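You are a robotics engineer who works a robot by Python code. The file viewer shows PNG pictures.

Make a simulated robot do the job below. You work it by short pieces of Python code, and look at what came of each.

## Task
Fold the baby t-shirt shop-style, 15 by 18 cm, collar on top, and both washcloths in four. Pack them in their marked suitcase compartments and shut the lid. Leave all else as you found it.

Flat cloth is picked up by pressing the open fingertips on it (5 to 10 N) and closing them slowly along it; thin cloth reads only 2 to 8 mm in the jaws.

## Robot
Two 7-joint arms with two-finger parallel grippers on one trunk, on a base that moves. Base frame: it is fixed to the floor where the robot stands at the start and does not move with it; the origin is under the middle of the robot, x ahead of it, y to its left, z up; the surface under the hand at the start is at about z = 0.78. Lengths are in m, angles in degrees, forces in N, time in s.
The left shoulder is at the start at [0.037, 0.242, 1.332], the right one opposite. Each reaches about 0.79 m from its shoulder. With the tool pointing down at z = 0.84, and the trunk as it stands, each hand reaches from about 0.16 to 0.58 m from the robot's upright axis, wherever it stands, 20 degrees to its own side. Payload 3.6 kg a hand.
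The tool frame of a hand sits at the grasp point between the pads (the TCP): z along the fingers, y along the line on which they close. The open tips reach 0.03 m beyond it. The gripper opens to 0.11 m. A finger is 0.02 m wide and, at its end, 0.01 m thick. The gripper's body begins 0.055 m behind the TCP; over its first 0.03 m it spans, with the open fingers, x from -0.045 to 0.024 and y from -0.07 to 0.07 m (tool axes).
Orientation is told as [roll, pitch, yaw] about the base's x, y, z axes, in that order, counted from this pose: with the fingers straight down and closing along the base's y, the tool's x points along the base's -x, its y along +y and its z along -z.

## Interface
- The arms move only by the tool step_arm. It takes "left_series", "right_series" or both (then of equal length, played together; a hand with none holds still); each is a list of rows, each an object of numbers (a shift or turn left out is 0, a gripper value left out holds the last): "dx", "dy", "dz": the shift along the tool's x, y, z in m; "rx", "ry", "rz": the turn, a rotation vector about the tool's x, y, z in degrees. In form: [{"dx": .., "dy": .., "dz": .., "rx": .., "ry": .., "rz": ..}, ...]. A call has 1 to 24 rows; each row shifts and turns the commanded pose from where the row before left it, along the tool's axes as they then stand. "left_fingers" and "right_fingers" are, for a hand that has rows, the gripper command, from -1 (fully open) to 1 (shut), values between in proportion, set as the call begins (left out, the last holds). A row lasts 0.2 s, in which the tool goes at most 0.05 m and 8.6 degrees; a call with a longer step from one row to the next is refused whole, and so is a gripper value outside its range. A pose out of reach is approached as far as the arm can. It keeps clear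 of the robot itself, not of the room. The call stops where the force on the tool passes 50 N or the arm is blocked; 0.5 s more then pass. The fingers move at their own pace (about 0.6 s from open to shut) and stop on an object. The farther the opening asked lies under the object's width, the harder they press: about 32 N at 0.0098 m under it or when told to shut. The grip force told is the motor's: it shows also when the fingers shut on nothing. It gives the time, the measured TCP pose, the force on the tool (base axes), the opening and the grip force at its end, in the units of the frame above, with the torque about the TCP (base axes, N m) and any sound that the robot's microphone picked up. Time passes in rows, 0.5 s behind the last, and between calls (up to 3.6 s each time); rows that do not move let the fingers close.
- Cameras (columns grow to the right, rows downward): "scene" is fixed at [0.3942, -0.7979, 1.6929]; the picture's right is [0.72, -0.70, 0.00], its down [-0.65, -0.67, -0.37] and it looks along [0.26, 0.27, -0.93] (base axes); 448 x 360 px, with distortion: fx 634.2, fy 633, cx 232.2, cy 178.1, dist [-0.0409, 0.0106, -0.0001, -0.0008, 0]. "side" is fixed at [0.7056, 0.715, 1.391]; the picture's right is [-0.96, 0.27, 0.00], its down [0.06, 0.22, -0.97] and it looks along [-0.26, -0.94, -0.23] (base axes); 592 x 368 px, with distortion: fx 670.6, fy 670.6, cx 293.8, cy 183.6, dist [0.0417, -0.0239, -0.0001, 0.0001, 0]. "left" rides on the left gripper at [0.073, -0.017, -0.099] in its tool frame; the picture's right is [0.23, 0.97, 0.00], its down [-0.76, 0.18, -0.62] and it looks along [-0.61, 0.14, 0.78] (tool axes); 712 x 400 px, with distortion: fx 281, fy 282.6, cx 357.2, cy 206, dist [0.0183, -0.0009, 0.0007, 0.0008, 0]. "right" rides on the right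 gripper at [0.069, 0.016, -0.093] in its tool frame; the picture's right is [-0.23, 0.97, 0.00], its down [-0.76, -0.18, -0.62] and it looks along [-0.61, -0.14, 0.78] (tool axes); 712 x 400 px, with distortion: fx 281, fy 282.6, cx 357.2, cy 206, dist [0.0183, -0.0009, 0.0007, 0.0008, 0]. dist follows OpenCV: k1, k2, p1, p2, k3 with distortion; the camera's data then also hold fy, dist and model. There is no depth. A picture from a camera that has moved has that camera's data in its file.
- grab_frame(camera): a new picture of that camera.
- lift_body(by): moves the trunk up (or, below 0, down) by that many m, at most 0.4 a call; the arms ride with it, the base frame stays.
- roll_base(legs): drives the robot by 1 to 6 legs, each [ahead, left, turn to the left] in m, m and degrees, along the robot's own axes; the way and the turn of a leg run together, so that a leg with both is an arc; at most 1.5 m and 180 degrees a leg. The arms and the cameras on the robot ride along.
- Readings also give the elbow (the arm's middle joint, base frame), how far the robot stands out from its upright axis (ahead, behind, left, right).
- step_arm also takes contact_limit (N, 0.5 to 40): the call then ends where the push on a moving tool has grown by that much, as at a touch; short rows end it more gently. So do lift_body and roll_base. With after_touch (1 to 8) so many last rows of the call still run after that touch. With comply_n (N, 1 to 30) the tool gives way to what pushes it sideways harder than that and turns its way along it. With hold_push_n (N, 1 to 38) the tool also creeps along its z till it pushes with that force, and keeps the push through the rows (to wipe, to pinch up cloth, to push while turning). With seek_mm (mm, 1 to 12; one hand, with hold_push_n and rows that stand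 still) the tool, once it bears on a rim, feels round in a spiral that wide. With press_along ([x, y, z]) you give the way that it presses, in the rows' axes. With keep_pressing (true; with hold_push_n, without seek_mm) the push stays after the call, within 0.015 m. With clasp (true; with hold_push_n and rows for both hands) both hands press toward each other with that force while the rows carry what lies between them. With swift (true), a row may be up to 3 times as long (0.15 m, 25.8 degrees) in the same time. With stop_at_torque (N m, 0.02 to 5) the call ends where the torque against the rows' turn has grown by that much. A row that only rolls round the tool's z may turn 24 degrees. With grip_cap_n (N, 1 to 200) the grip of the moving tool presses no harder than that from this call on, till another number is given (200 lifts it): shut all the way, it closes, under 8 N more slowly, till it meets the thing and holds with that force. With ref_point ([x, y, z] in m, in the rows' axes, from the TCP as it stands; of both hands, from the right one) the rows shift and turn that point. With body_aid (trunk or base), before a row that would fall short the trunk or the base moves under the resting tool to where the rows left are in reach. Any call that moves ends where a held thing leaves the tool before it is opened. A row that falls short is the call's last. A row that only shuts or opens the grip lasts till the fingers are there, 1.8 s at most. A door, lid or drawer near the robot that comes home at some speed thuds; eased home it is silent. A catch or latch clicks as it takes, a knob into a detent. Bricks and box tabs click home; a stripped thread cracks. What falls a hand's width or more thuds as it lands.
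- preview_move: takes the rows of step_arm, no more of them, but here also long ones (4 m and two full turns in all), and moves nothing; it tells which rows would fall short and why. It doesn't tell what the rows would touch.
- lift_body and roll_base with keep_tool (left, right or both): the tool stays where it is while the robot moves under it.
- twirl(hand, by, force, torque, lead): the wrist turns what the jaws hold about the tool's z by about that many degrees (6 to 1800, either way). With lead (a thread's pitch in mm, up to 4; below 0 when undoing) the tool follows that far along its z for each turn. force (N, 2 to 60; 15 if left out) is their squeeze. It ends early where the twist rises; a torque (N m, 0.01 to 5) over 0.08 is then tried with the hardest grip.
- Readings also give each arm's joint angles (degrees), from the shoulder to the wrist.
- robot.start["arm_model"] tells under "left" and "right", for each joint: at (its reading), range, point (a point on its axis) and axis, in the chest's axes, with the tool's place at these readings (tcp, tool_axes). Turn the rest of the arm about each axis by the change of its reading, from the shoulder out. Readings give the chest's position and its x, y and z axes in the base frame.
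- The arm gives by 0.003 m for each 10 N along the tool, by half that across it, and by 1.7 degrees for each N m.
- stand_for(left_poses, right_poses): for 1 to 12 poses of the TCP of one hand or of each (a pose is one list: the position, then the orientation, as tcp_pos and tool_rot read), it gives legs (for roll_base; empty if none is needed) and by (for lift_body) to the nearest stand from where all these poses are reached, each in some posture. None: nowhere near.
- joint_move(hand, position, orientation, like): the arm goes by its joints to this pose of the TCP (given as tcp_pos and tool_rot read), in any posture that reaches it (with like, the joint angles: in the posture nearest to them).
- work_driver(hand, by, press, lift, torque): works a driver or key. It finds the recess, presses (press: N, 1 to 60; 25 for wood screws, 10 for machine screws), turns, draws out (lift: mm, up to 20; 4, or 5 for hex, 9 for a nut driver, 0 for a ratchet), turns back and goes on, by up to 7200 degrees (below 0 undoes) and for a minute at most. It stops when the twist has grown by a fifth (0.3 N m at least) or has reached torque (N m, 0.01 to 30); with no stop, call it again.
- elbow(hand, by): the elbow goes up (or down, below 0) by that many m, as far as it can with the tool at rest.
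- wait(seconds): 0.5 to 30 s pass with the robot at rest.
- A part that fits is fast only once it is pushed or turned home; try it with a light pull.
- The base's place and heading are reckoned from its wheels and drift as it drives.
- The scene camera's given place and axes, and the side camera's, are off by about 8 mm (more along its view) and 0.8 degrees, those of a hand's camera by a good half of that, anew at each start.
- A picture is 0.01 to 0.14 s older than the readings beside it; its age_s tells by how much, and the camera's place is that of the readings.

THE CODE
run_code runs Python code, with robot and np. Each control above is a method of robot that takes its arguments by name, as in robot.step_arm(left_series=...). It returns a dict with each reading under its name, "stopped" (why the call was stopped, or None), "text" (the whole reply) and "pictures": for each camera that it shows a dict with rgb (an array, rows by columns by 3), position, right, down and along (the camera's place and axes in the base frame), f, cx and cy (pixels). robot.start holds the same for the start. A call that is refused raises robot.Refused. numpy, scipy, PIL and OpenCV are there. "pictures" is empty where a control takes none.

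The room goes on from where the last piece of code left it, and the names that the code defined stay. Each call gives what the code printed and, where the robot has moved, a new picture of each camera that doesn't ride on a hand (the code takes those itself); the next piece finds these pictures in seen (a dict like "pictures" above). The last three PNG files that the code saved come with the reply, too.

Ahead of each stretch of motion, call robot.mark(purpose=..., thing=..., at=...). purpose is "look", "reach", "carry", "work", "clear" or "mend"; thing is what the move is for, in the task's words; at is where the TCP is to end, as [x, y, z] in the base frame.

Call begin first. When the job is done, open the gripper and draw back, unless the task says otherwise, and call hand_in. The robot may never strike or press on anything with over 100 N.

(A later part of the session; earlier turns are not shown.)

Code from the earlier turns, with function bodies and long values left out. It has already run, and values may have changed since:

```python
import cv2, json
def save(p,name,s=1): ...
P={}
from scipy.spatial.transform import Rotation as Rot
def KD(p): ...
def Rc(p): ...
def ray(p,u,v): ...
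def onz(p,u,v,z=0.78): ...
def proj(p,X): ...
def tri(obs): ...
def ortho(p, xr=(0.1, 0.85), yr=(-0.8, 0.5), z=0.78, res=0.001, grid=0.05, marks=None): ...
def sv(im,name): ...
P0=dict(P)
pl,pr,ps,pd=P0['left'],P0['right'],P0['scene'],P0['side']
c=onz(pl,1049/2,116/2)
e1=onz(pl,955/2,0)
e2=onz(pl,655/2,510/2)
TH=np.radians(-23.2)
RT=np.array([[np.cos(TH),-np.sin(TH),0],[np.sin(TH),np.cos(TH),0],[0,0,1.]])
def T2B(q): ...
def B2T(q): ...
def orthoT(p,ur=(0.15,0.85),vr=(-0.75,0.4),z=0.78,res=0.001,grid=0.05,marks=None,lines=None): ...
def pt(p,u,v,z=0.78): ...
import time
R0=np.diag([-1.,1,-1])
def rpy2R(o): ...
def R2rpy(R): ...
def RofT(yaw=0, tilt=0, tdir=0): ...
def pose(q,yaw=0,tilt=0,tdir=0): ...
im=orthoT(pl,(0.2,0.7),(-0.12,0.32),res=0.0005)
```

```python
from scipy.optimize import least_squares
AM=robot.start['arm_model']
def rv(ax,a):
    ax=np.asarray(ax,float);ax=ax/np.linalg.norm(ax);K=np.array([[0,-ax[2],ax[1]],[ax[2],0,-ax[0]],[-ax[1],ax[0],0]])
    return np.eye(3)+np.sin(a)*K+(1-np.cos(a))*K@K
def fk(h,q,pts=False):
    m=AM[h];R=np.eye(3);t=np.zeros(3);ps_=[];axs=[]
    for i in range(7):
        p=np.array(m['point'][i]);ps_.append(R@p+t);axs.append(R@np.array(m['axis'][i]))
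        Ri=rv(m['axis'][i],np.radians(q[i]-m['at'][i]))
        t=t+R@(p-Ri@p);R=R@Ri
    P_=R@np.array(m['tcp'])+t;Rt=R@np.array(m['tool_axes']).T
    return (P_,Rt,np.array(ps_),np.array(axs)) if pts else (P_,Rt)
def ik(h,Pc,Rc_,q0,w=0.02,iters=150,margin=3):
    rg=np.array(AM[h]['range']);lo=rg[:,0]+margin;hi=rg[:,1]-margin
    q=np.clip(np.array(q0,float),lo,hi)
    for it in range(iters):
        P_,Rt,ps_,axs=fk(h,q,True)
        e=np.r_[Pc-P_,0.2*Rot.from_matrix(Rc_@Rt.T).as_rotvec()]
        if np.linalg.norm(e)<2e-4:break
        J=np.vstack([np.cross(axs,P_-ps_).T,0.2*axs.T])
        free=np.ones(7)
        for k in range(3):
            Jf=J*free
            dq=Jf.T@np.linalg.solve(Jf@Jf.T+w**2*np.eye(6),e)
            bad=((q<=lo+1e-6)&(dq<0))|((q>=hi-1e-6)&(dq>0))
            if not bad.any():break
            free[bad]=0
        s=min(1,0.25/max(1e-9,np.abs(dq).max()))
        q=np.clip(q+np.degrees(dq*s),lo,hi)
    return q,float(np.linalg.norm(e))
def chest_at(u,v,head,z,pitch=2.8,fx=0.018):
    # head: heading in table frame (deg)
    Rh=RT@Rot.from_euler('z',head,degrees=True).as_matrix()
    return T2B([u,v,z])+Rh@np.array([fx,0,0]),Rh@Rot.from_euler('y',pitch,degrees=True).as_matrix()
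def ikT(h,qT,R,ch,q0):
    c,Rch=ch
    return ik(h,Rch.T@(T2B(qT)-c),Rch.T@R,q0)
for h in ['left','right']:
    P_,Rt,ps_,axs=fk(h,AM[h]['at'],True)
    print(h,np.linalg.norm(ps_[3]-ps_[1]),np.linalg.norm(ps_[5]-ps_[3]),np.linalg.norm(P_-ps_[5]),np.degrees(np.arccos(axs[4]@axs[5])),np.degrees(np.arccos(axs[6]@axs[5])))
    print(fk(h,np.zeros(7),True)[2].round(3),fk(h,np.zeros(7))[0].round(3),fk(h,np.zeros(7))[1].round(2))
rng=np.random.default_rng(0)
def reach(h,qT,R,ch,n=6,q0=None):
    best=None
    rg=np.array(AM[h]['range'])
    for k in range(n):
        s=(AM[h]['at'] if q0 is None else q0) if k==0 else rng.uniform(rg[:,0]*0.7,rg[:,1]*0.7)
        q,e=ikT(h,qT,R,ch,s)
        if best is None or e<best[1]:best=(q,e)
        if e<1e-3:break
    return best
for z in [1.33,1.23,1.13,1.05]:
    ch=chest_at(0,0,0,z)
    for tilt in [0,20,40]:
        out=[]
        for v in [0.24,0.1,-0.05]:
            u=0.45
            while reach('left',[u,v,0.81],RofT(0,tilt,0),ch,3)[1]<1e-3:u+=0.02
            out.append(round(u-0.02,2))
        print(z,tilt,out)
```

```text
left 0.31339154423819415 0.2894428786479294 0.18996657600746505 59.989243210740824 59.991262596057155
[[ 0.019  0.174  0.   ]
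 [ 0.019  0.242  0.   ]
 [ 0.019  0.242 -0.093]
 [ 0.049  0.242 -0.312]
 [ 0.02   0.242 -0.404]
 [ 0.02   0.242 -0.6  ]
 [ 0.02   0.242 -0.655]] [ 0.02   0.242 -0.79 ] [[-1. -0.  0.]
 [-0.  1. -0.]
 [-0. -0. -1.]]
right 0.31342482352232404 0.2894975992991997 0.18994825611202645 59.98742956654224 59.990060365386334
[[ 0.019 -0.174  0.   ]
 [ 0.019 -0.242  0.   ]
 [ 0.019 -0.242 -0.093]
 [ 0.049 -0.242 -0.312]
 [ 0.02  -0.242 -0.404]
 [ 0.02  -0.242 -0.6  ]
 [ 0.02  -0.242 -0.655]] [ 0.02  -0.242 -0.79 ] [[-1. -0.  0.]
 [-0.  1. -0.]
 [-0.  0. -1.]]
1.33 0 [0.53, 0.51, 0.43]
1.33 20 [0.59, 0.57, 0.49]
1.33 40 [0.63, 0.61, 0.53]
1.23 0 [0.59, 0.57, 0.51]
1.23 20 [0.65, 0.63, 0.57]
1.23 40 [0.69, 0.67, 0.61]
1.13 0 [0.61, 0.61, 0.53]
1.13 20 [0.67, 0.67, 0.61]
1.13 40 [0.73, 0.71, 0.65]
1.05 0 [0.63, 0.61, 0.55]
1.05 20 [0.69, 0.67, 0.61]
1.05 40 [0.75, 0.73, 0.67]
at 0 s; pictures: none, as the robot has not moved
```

```python
def test(ch,seqL,seqR):
    out=[]
    for h,seq in [('left',seqL),('right',seqR)]:
        q=AM[h]['at'];o=[]
        for (p,y,t,d) in seq:
            q,e=reach(h,p,RofT(y,t,d),ch,1,q);o.append(round(e*1000))
        out.append(o)
    return out
seqL=[([0.555,0.215,0.81],0,0,0),([0.54,0.27,1.16],0,0,0),([0.525,0.1,1.0],0,10,90),([0.525,-0.05,0.83],0,20,90)]
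seqR=[([0.36,0.0,0.95],0,0,0),([0.345,0.215,0.81],0,0,0),([0.33,0.27,1.16],0,0,0),([0.315,0.1,1.0],0,10,90),([0.315,-0.05,0.83],0,20,90)]
for z in [1.2,1.13]:
  for v0 in [0,0.04,0.08]:
    for hd in [0,-10]:
        print(z,v0,hd,test(chest_at(0,v0,hd,z),seqL,seqR))
save(P0['side'],'s.png',1)
im=np.asarray(P0['side']['rgb'])[260:368,300:480]
sv(cv2.resize(im,None,fx=6,fy=6,interpolation=cv2.INTER_CUBIC),'s.png')
```

```text
1.2 0 0 [[0, 0, 0, 28], [66, 106, 161, 55, 0]]
1.2 0 -10 [[0, 0, 0, 0], [24, 131, 202, 39, 0]]
1.2 0.04 0 [[0, 0, 0, 48], [68, 73, 135, 61, 0]]
1.2 0.04 -10 [[0, 0, 0, 14], [63, 99, 170, 44, 0]]
1.2 0.08 0 [[0, 0, 0, 72], [70, 41, 117, 64, 0]]
1.2 0.08 -10 [[0, 0, 0, 34], [66, 67, 141, 47, 0]]
1.13 0 0 [[0, 0, 0, 17], [105, 89, 177, 87, 0]]
1.13 0 -10 [[0, 0, 0, 0], [50, 130, 219, 67, 0]]
1.13 0.04 0 [[0, 0, 0, 38], [108, 53, 153, 93, 0]]
1.13 0.04 -10 [[0, 0, 0, 2], [102, 89, 188, 72, 0]]
1.13 0.08 0 [[0, 0, 0, 63], [109, 17, 136, 95, 0]]
1.13 0.08 -10 [[0, 0, 0, 23], [105, 54, 162, 76, 0]]
at 0 s; pictures: s.png
```

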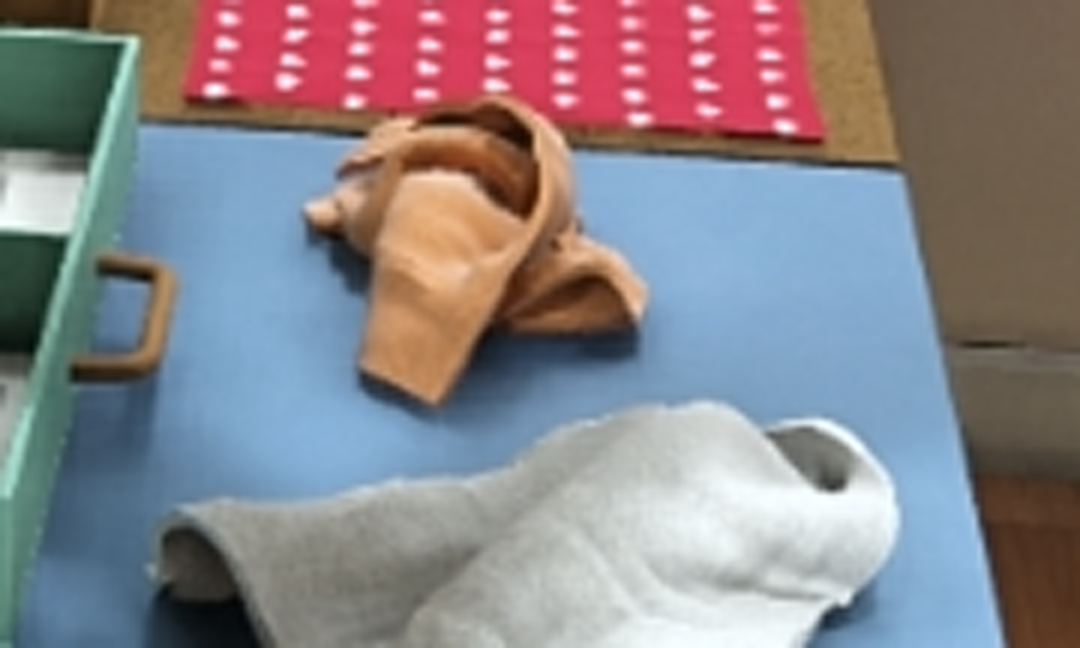

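```python
def sols(h,qT,R,ch,n=20):
    rg=np.array(AM[h]['range']);S=[]
    for k in range(n):
        q,e=ikT(h,qT,R,ch,rng.uniform(rg[:,0]*0.9,rg[:,1]*0.9))
        if e<1e-3:S.append(q)
    return S
t0=time.time()
for z in [1.25,1.13]:
  ch=chest_at(0,0,0,z)
  for zt in [0.81,1.15]:
    print('chest',z,'tcp z',zt)
    for u in [0.55,0.5,0.45,0.4,0.35,0.3,0.25]:
        print(u,' '.join('#' if reach('right',[u,v,zt],RofT(0),ch,10)[1]<1e-3 else '.' for v in np.arange(0.25,-0.26,-0.05)))
print(time.time()-t0)
for q in sols('right',[0.345,0.1,0.81],RofT(0),chest_at(0,0,0,1.2),15):print(q.round(0),fk('right',q,True)[2][3].round(2))
```

```text
chest 1.25 tcp z 0.81
0.55 . . . . . . # # # # #
0.5 . . . . # # # # # # #
0.45 . . . # # # # # # # #
0.4 . . . # # # # # # # #
0.35 . . # # # # # # # # #
0.3 . . # # # # # # # # #
0.25 . . # # # # # # # # #
chest 1.25 tcp z 1.15
0.55 . . . . . # # # # # .
0.5 . . . # # # # # # # #
0.45 . . . # # # # # # # #
0.4 . . # # # # # # # # #
0.35 . . # # # # # # # # #
0.3 . . # # # # # # # # #
0.25 . . # # # # # # . . .
chest 1.13 tcp z 0.81
0.55 . . . . . # # # # # #
0.5 . . . # # # # # # # #
0.45 . . . # # # # # # # #
0.4 . . # # # # # # # # #
0.35 . . # # # # # # # # #
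0.3 . . # # # # # # # # #
0.25 . . # # # # # # # . .
chest 1.13 tcp z 1.15
0.55 . . . . . . # # # # #
0.5 . . . . # # # # # # #
0.45 . . . # # # # # # # #
0.4 . . . # # # # . . # #
0.35 . . # # # # # . . . #
0.3 . . # # # # # # . # .
0.25 . . # # # # # # # . .
50.68964719772339
[  24.  -20.  -46.   79.   54. -138.  102.] [ 0.16 -0.12 -0.25]
[  39.  -10.  -65.   79.   76. -128.  115.] [ 0.22 -0.16 -0.23]
[  92.  -17. -130.   79.  -97.   59. -103.] [ 0.31 -0.13 -0.01]
[  24.  -20.  -46.   79.   55. -138.  102.] [ 0.16 -0.12 -0.25]
[  68.   -6. -100.   79.   95.  -95.  118.] [ 0.3  -0.18 -0.12]
[  65.   -6.  -97.   79. -146.   98. -122.] [ 0.3  -0.18 -0.13]
at 0 s; pictures: none, as the robot has not moved
```

```python
S=dict(robot.start)
def upd(r):
    for k,v in r.items():
        if k!='pictures': S[k]=v
    return r
def tcp(h): return B2T(S[h+'_tcp_pos'])
def rot(h): return rpy2R(S[h+'_tool_rot'])
def basepose():
    x,y,hd=S['robot x, y, heading']; q=B2T([x,y,0]); return q[0],q[1],hd-np.degrees(TH)
def show(r=None):
    if r is not None: print('stopped:',r.get('stopped'), '| t',r.get('time_s'))
    if r is not None:
        for ln in r['text'].split('\n'):
            if not ln.split(':')[0] in r and not ln.startswith('stopped'): print('  >',ln)
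    for h in ['left','right']:
        Rt=RT.T@rot(h)
        print(h,'T',tcp(h).round(4),'z',Rt[:,2].round(2),'x',Rt[:,0].round(2),'F',B2T(S[h+'_contact_force']).round(1),'w',S[h+'_grip_width'],'gf',S[h+'_gripper_force'],'q',np.round(S[h+'_joint angles']).astype(int),'el',B2T(S[h+'_elbow']).round(2))
    print('base',np.round(basepose(),3),'chest',B2T(S['chest position']).round(3),'pitch',round(np.degrees(np.arcsin(-S['chest axes'][0][2])),1))
def leg_to(u,v,hd):
    u0,v0,h0=basepose(); th=np.radians(hd-h0); d=np.array([u-u0,v-v0])
    a=-(np.radians(h0)+th/2); M=np.array([[np.cos(a),-np.sin(a)],[np.sin(a),np.cos(a)]])
    d=M@d/(np.sinc(th/2/np.pi))
    return [float(d[0]),float(d[1]),float(hd-h0)]
PICS=[]
def grab(*cs):
    out=[]
    for c in cs:
        r=robot.grab_frame(camera=c); P[c]=r['pictures'][c]; PICS.append((c,P[c])); out.append(P[c])
    return out
def cam(c,s=2):
    im=np.asarray(P[c]['rgb']).astype('uint8')
    return cv2.resize(im,None,fx=s,fy=s,interpolation=cv2.INTER_CUBIC)
lg=leg_to(0.0,0.08,0);print(lg)
robot.mark(purpose='reach',thing='baby t-shirt',at=list(T2B([0.372,0.228,0.81])))
r=upd(robot.roll_base(legs=[lg]));show(r)
grab('left','right')
sv(orthoT(P['left']),'a.png');sv(orthoT(P['right']),'b.png');sv(cam('right'),'c.png')
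```

```text
[0.013589499915826602, 0.07725947702195167, -23.099999999999998]
stopped: None | t 2.6
left T [0.3442 0.0349 1.1519] z [ 0.   -0.01 -1.  ] x [-1.   -0.01 -0.  ] F [-0.   0.1 -0.2] w 0.11 gf 0.1 q [  94    6  -90  103  127 -109  132] el [0.35 0.33 1.34]
right T [ 0.3844 -0.3422  1.0879] z [ 0.  0. -1.] x [-1.   -0.01 -0.  ] F [-0.1  0.1  0.1] w 0.11 gf 0.0 q [ 56 -17  58 109  50 160  34] el [ 0.29 -0.09  1.16]
base [-0.002  0.076  0.5  ] chest [0.015 0.077 1.333] pitch 2.8
at 3 s; pictures: scene, side, a.png, b.png, c.png
```

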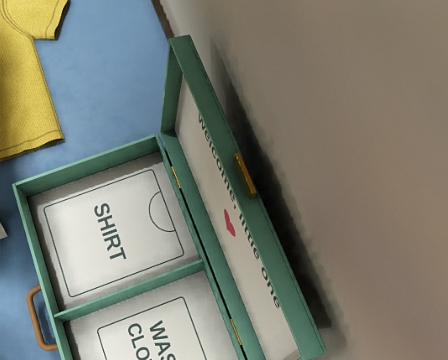

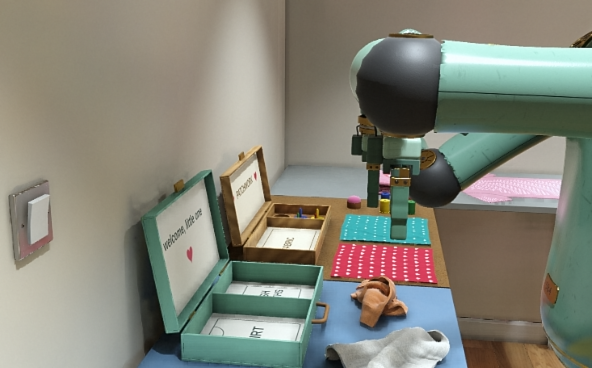

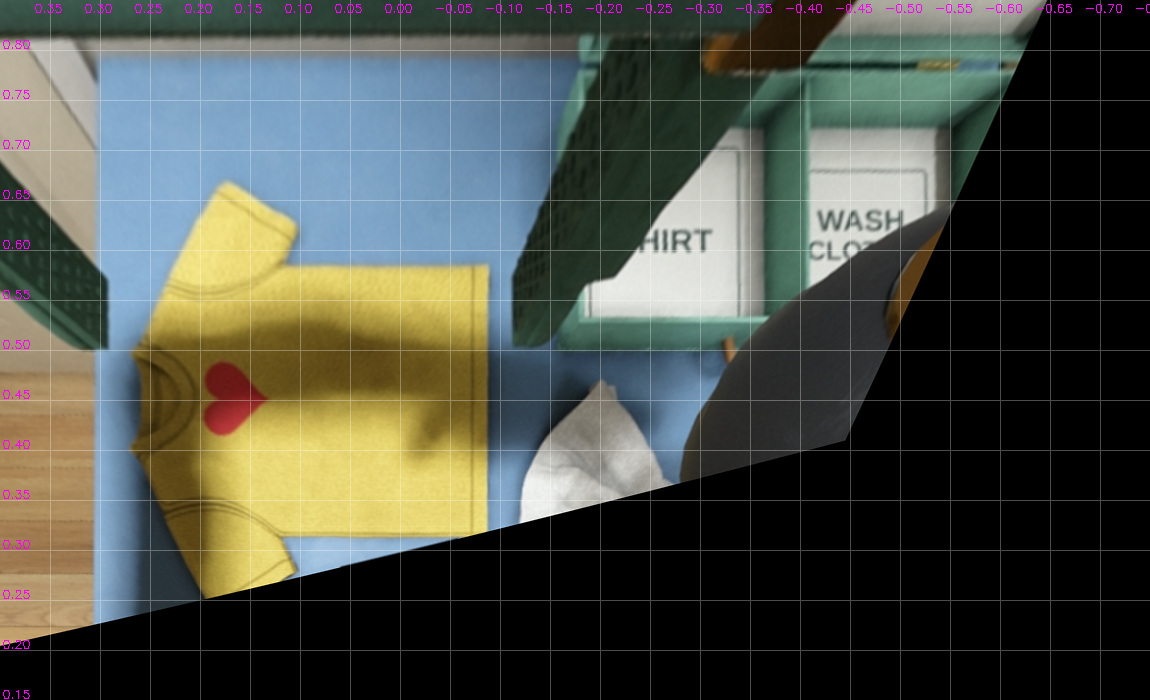

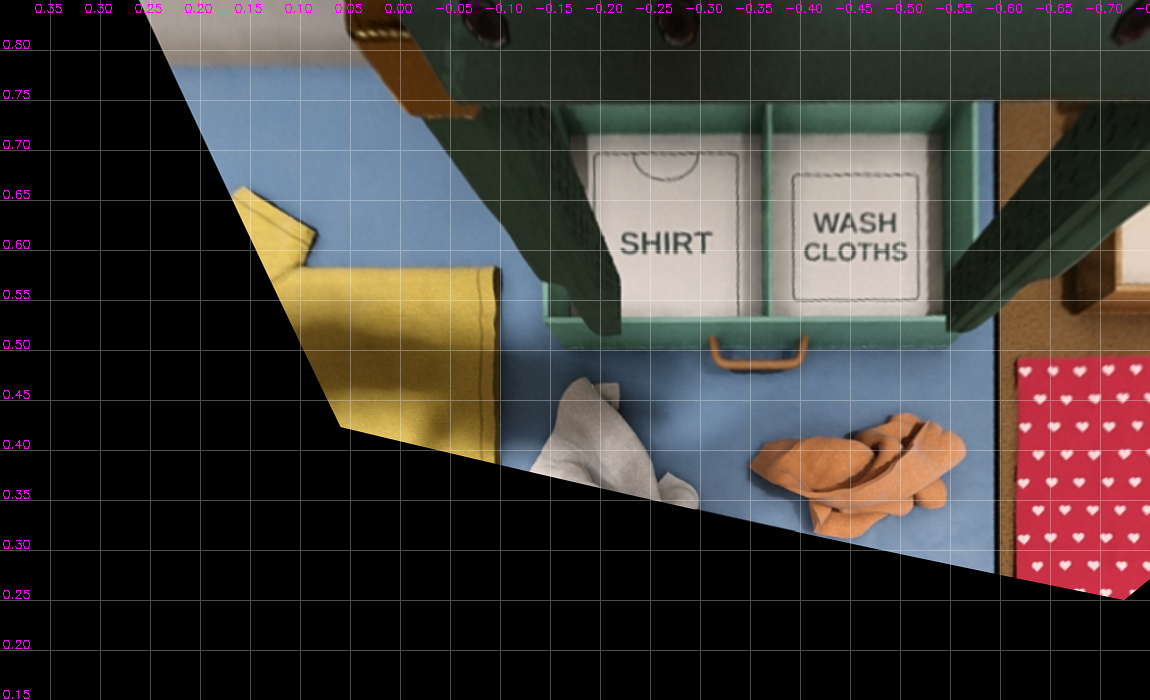

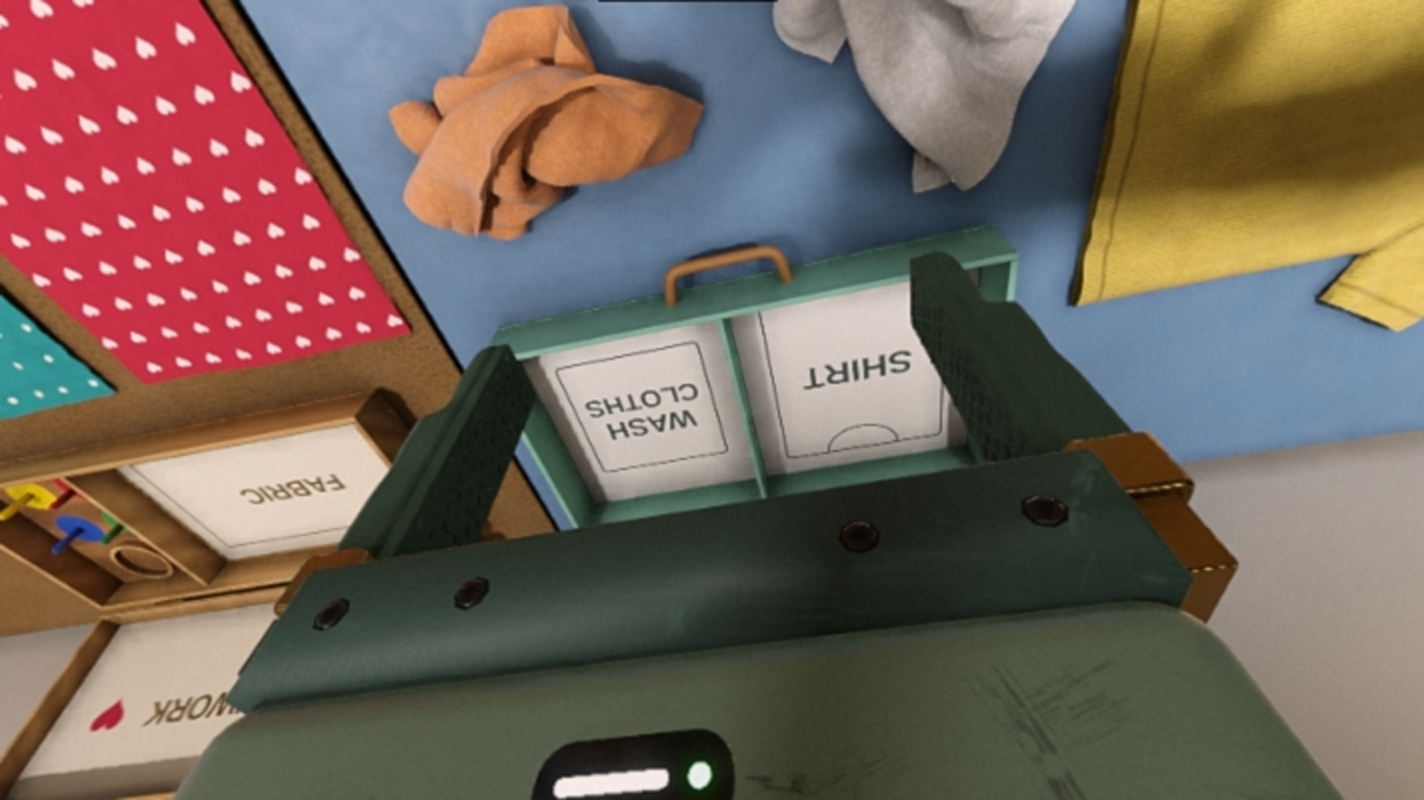

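```python
from scipy.interpolate import PchipInterpolator
from scipy.spatial.transform import Slerp
def chest_now(): return np.array(S['chest position']),np.array(S['chest axes']).T
def dense(p0,Rr0,wps,n=400,smooth=True):
    Ps=np.array([p0]+[np.array(w[0],float) for w in wps]); Rs=[Rr0]
    for w in wps: Rs.append(Rs[-1] if w[1] is None else w[1])
    k=np.arange(len(Ps)); s=np.linspace(0,k[-1],n)
    return Ps,Rs,k,s
def plan(L=None,Rw=None,step=0.04,ang=7.5,start=None,nmin=1,smooth=True):
    """L,Rw: lists of (posT, R) with the same count; returns dict hand->list of (posT,R)"""
    H={h:w for h,w in [('left',L),('right',Rw)] if w}
    m=len(next(iter(H.values()))); D={}
    seg=np.zeros(m)
    for h,w in H.items():
        p0,Rr0=(tcp(h),rot(h)) if start is None else start[h]
        Ps=[np.array(p0)];Rs=[Rr0]
        for a,b in w:
            Ps.append(Ps[-1] if a is None else np.array(a,float));Rs.append(Rs[-1] if b is None else b)
        Ps=np.array(Ps);D[h]=(Ps,Rot.from_matrix(np.array(Rs)))
        for i in range(m):
            seg[i]=max(seg[i],np.linalg.norm(Ps[i+1]-Ps[i])/step,np.degrees((D[h][1][i].inv()*D[h][1][i+1]).magnitude())/ang,1e-3)
    k=np.r_[0,np.cumsum(seg)]; s=np.linspace(0,k[-1],600); F={}
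    cost=np.zeros(599)
    for h,(Ps,Rs) in D.items():
        if smooth and m>1: f=PchipInterpolator(k,Ps,axis=0)
        else: f=(lambda Ps:(lambda x:np.stack([np.interp(x,k,Ps[:,j]) for j in range(3)],1)))(Ps)
        g=Slerp(k,Rs);F[h]=(f,g)
        pp=f(s);rr=g(np.clip(s,0,k[-1]))
        cost=np.maximum(cost,np.maximum(np.linalg.norm(np.diff(pp,axis=0),axis=1)/step,np.degrees((rr[:-1].inv()*rr[1:]).magnitude())/ang))
    cc=np.r_[0,np.cumsum(cost+1e-9)]; n=max(nmin,int(np.ceil(cc[-1]-1e-3)))
    sn=np.clip(np.interp(np.linspace(0,cc[-1],n+1),cc,s),0,k[-1])
    return {h:list(zip(f(sn),g(sn).as_matrix())) for h,(f,g) in F.items()}
def torows(seq):
    rows=[]
    for (p0,Ra),(p1,Rb) in zip(seq[:-1],seq[1:]):
        d=Ra.T@T2B(p1-p0); r_=Rot.from_matrix(Ra.T@Rb).as_rotvec(degrees=True)
        rows.append(dict(zip(['dx','dy','dz','rx','ry','rz'],[float(round(x,5)) for x in np.r_[d,r_]])))
    return rows
def prev(pl_):
    n=len(next(iter(pl_.values())))-1
    if n>24:
        idx=np.unique(np.linspace(0,n,25).round().astype(int)); pl_={h:[s[i] for i in idx] for h,s in pl_.items()}
    r=robot.preview_move(**{h+'_series':torows(s) for h,s in pl_.items()}); print('preview',n,'rows:',r['text']); return r
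def run(pl_,lf=None,rf=None,quiet=False,**kw):
    rows={h:torows(s) for h,s in pl_.items()}; n=len(next(iter(rows.values())))
    nc=int(np.ceil(n/24)); b=np.linspace(0,n,nc+1).round().astype(int)
    for i in range(nc):
        a={h+'_series':rw[b[i]:b[i+1]] for h,rw in rows.items()}
        if lf is not None and 'left' in rows:a['left_fingers']=float(lf)
        if rf is not None and 'right' in rows:a['right_fingers']=float(rf)
        r=upd(robot.step_arm(**a,**kw))
        if r['stopped']:break
    if not quiet: show(r)
    return r
def W(w): return 1-2*w/0.11
ch=chest_at(0,0.076,0.5,1.17)
for h,p,y in [('left',[0.372,0.228,0.81],-90),('right',[0.372,-0.068,0.81],90)]:
    print(h,ikT(h,p,RofT(y),ch,S[h+'_joint angles']))
    for q in sols(h,p,RofT(y),ch,14):print('   ',q.round(0),fk(h,q,True)[2][3].round(2))
pl_=plan([([0.372,0.228,1.04],RofT(-90))],[([0.372,-0.068,1.04],RofT(90))]);prev(pl_)
```

```text
left (array([  54.7941841 ,   37.69517782,  -76.25536228,  111.23913131,
         94.46522682, -110.37189575,   14.95740547]), 0.00019424004906502292)
    [  53.   37.  -74.  111. -159.  112.  122.] [ 0.24  0.41 -0.15]
    [ 105.   22. -140.  111. -109.   51.  162.] [0.31 0.34 0.06]
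    [ 24.  18. -35. 111. 141. 157.  65.] [ 0.16  0.32 -0.27]
    [ 29.  24. -43. 111. 160. 145.  83.] [ 0.18  0.35 -0.25]
    [  82.   37. -109.  111. -132.   83.  145.] [ 0.28  0.41 -0.05]
    [ 29.  25. -43. 111. 161. 144.  84.] [ 0.18  0.35 -0.24]
right (array([  9.68853248, -20.        ,  -3.14160361, 112.01904145,
        86.2201367 , 161.        ,  13.72884532]), 0.005687087716584002)
    [  30.   26.  -45.  112.   96. -143.   20.] [ 0.18 -0.36 -0.24]
    [  24.   19.  -36.  112.   97. -155.   22.] [ 0.16 -0.33 -0.26]
    [  33.   28.  -48.  112.   95. -138.   19.] [ 0.19 -0.37 -0.23]
    [ 108.   19. -144.  112.   98.  -46.   10.] [ 0.31 -0.33  0.07]
    [ 108.   19. -144.  112.   98.  -46.   10.] [ 0.31 -0.33  0.07]
    [ 104.   23. -139.  112. -111.   52.  164.] [ 0.31 -0.35  0.05]
    [  22.   17.  -33.  112.   99. -161.   24.] [ 0.16 -0.32 -0.27]
preview 13 rows: right hand would fall short: row 3, 4, 5, 6, 7, 8, 9, 10, 11, 12, 13 (row 3: joint 2, 6 at its end (1 is at the shoulder); short by 0.017 m and 5.0 degrees; the last pose is in reach with the trunk moved by -0.05 m; with body_aid the robot looks for a place from which the rows are in reach)
at 3 s; pictures: scene, side
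```

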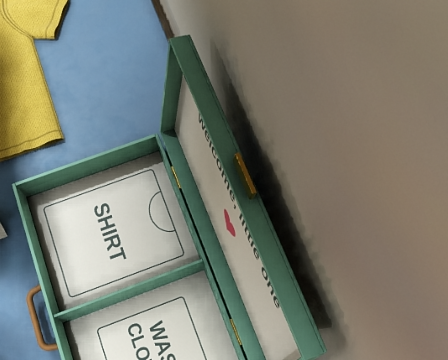

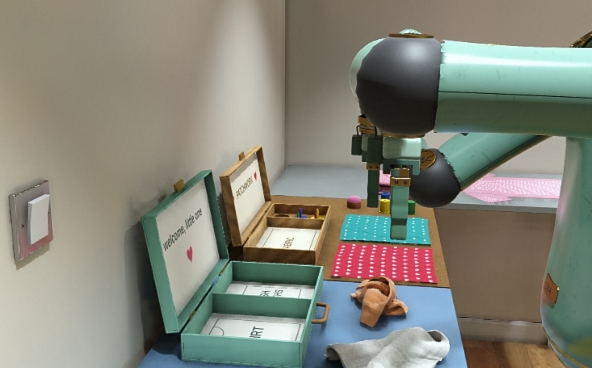

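```python
robot.mark(purpose='reach',thing='baby t-shirt',at=list(T2B([0.372,0.228,0.81])))
r=run(plan([([0.372,0.228,1.08],RofT(-90))],None),lf=W(0.05))
ch=chest_now()
qd,e=ikT('right',[0.372,-0.068,1.08],RofT(90),ch,[55,38,-76,111,94,-110,15]);print(qd.round(0),e)
pz=pose([0.372,-0.068,1.08],90)
robot.mark(purpose='reach',thing='baby t-shirt',at=list(T2B([0.372,-0.068,0.81])))
try:
    r=upd(robot.joint_move(hand='right',position=[float(x) for x in pz[:3]],orientation=[float(x) for x in pz[3:]],like=[float(x) for x in qd]));show(r)
except robot.Refused as e: print('refused',e)
```

```text
stopped: None | t 5.8
left T [0.3718 0.2286 1.0799] z [-0. -0. -1.] x [ 0.  1. -0.] F [ 0.6  0.2 -0.1] w 0.0504 gf 0.1 q [  66   39  -70  119  117 -127   29] el [0.27 0.49 1.22]
right T [ 0.3847 -0.3419  1.0879] z [-0.  0. -1.] x [-1.   -0.01  0.  ] F [ 0.1 -0.1  0.1] w 0.11 gf 0.0 q [ 56 -17  58 109  50 160  34] el [ 0.29 -0.09  1.16]
base [-0.002  0.076  0.5  ] chest [0.015 0.078 1.333] pitch 2.8
[  70.   40.  -76.  119.  116. -121.   28.] 2.9851369537677577e-05
stopped: None | t 13.3
left T [0.3721 0.2286 1.0797] z [-0. -0. -1.] x [-0.  1.  0.] F [ 0.2 -0.1  0.1] w 0.0504 gf 0.0 q [  66   39  -70  119  117 -127   29] el [0.27 0.5  1.22]
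right T [ 0.3723 -0.0679  1.0795] z [ 0.  0. -1.] x [-0. -1.  0.] F [ 0.1  0.1 -0.1] w 0.11 gf 0.1 q [  72   40  -78  119  115 -118   27] el [ 0.28 -0.34  1.25]
base [-0.002  0.076  0.5  ] chest [0.015 0.078 1.332] pitch 2.8
at 13 s; pictures: scene, side
```

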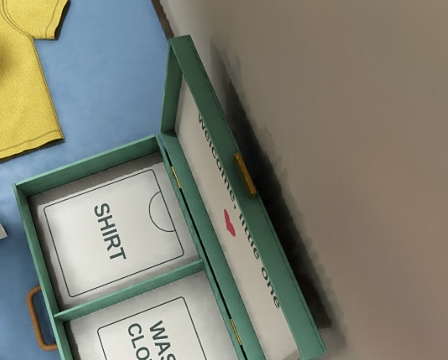

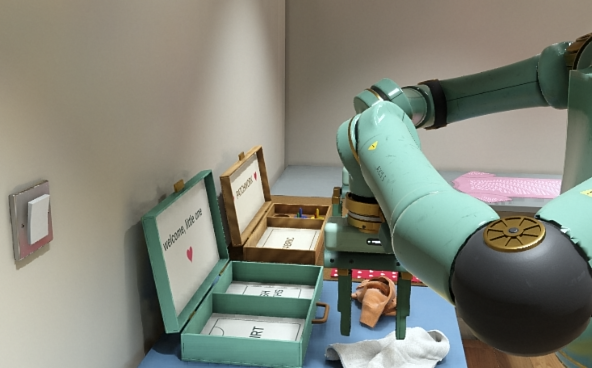

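```python
A1=grab('left','right')
r=upd(robot.lift_body(by=-0.16));show(r)
A2=grab('left','right')
kw=dict(ur=(0.18,0.72),vr=(-0.35,0.35))
sv(np.vstack([np.hstack([orthoT(A1[0],**kw),orthoT(A1[1],**kw)]),np.hstack([orthoT(A2[0],**kw),orthoT(A2[1],**kw)])]),'a.png')
sv(cam('left'),'b.png');sv(cam('right'),'c.png')
```

```text
stopped: None | t 15.8
left T [0.372  0.2289 0.9207] z [ 0.  0. -1.] x [-0.  1. -0.] F [ 0.5  0.3 -0.4] w 0.0504 gf 0.1 q [  91   43  -93  128  113 -105   28] el [0.32 0.51 1.13]
right T [ 0.3722 -0.0683  0.9208] z [ 0.  0. -1.] x [-0. -1. -0.] F [ 0.2 -0.   0. ] w 0.11 gf 0.1 q [  93   43  -96  128  112 -103   28] el [ 0.32 -0.35  1.14]
base [-0.002  0.076  0.5  ] chest [0.055 0.078 1.172] pitch 9.2
at 16 s; pictures: scene, side, a.png, b.png, c.png
```

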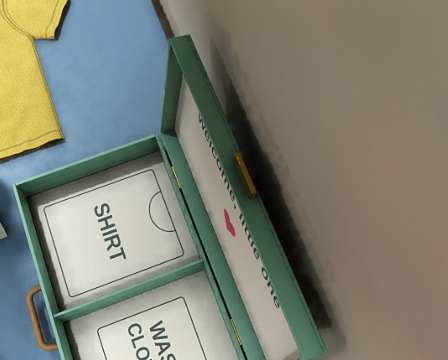

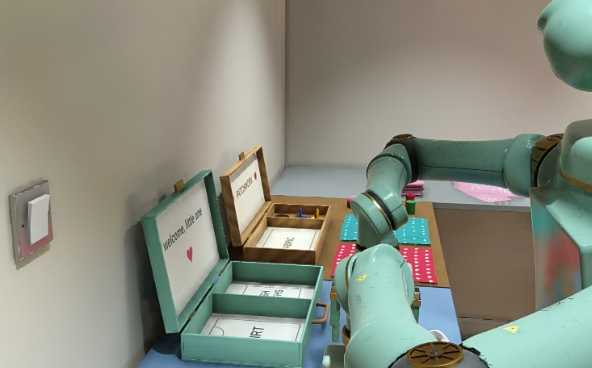

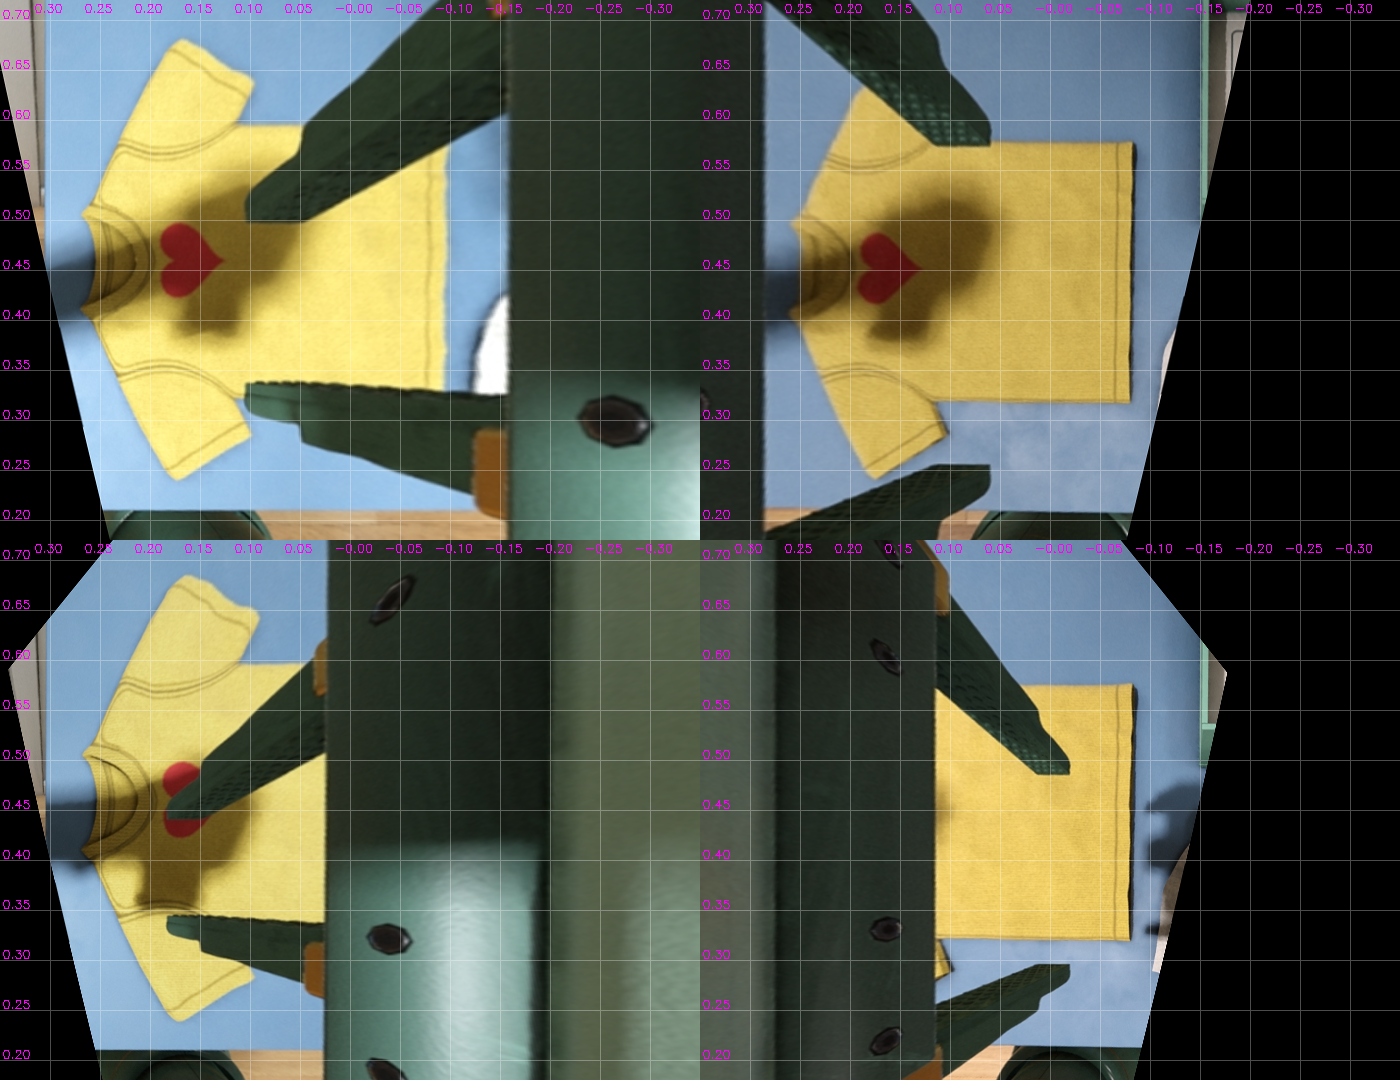

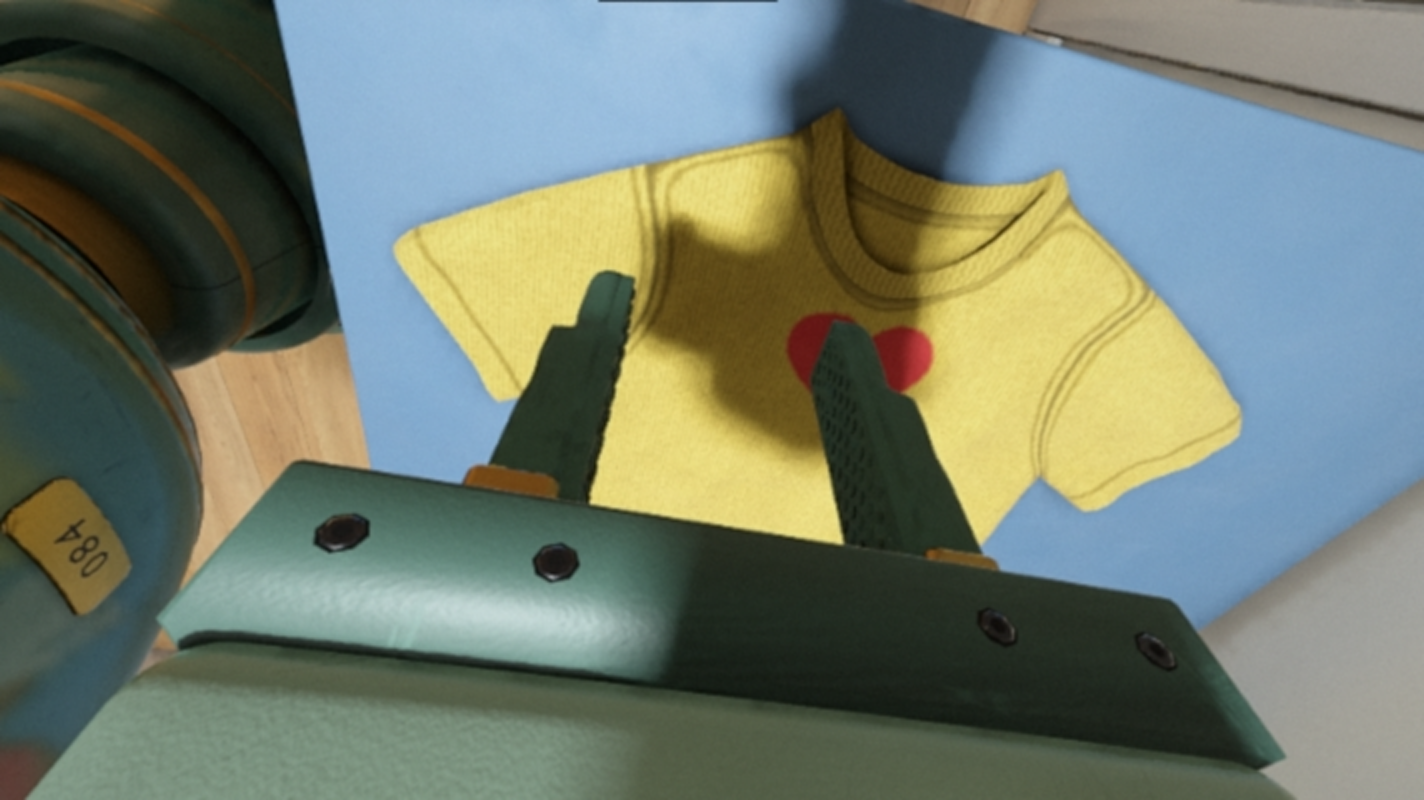

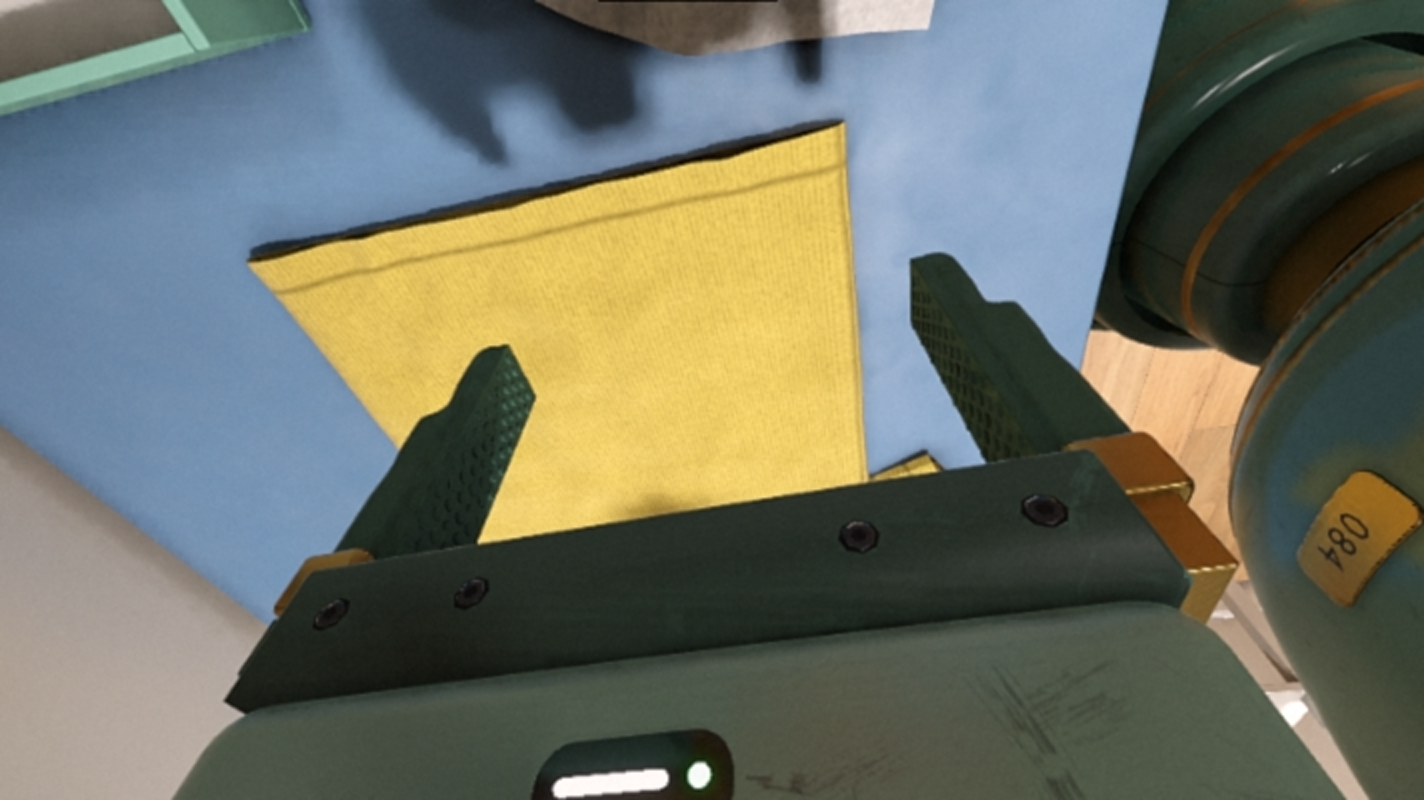

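```python
B1=[p for c,p in PICS[:2]]
views=[('left',P0['left'],0),('right',P0['right'],0),('left',B1[0],1),('right',B1[1],1),('left',A1[0],1),('right',A1[1],1),('left',A2[0],1),('right',A2[1],1),('scene',P0['scene'],0),('side',P0['side'],0)]
feat={'ctf':(0.497,0.2695),'ctn':(0.403,0.2715),'ht':(0.4515,0.135),'hn':(0.452,0.183),'hemf':(0.5855,-0.0905),'hemn':(0.316,-0.088),'apf':(0.586,0.115),'apn':(0.314,0.118),'snl':(0.2785,0.103),'snu':(0.232,0.1785),'sfl':(0.626,0.101),'sfu':(0.6705,0.172),
 'sh':(0.611,-0.255),'wa':(0.618,-0.448),'col':(0.688,-0.258),'m1':(0.70,-0.33),'m2':(0.678,-0.39),'m3':(0.552,-0.39)}
tiles=[]
for c,p,b in views[:9]:
    row=[]
    for k,(u,v) in feat.items():
        im=orthoT(p,(u-0.03,u+0.03),(v-0.03,v+0.03),res=0.00075,grid=0)[:80,:80]
        row.append(cv2.copyMakeBorder(im,1,1,1,1,0))
    tiles.append(np.hstack(row))
sv(np.vstack(tiles),'a.png')
```

```text
at 16 s; pictures: a.png
```

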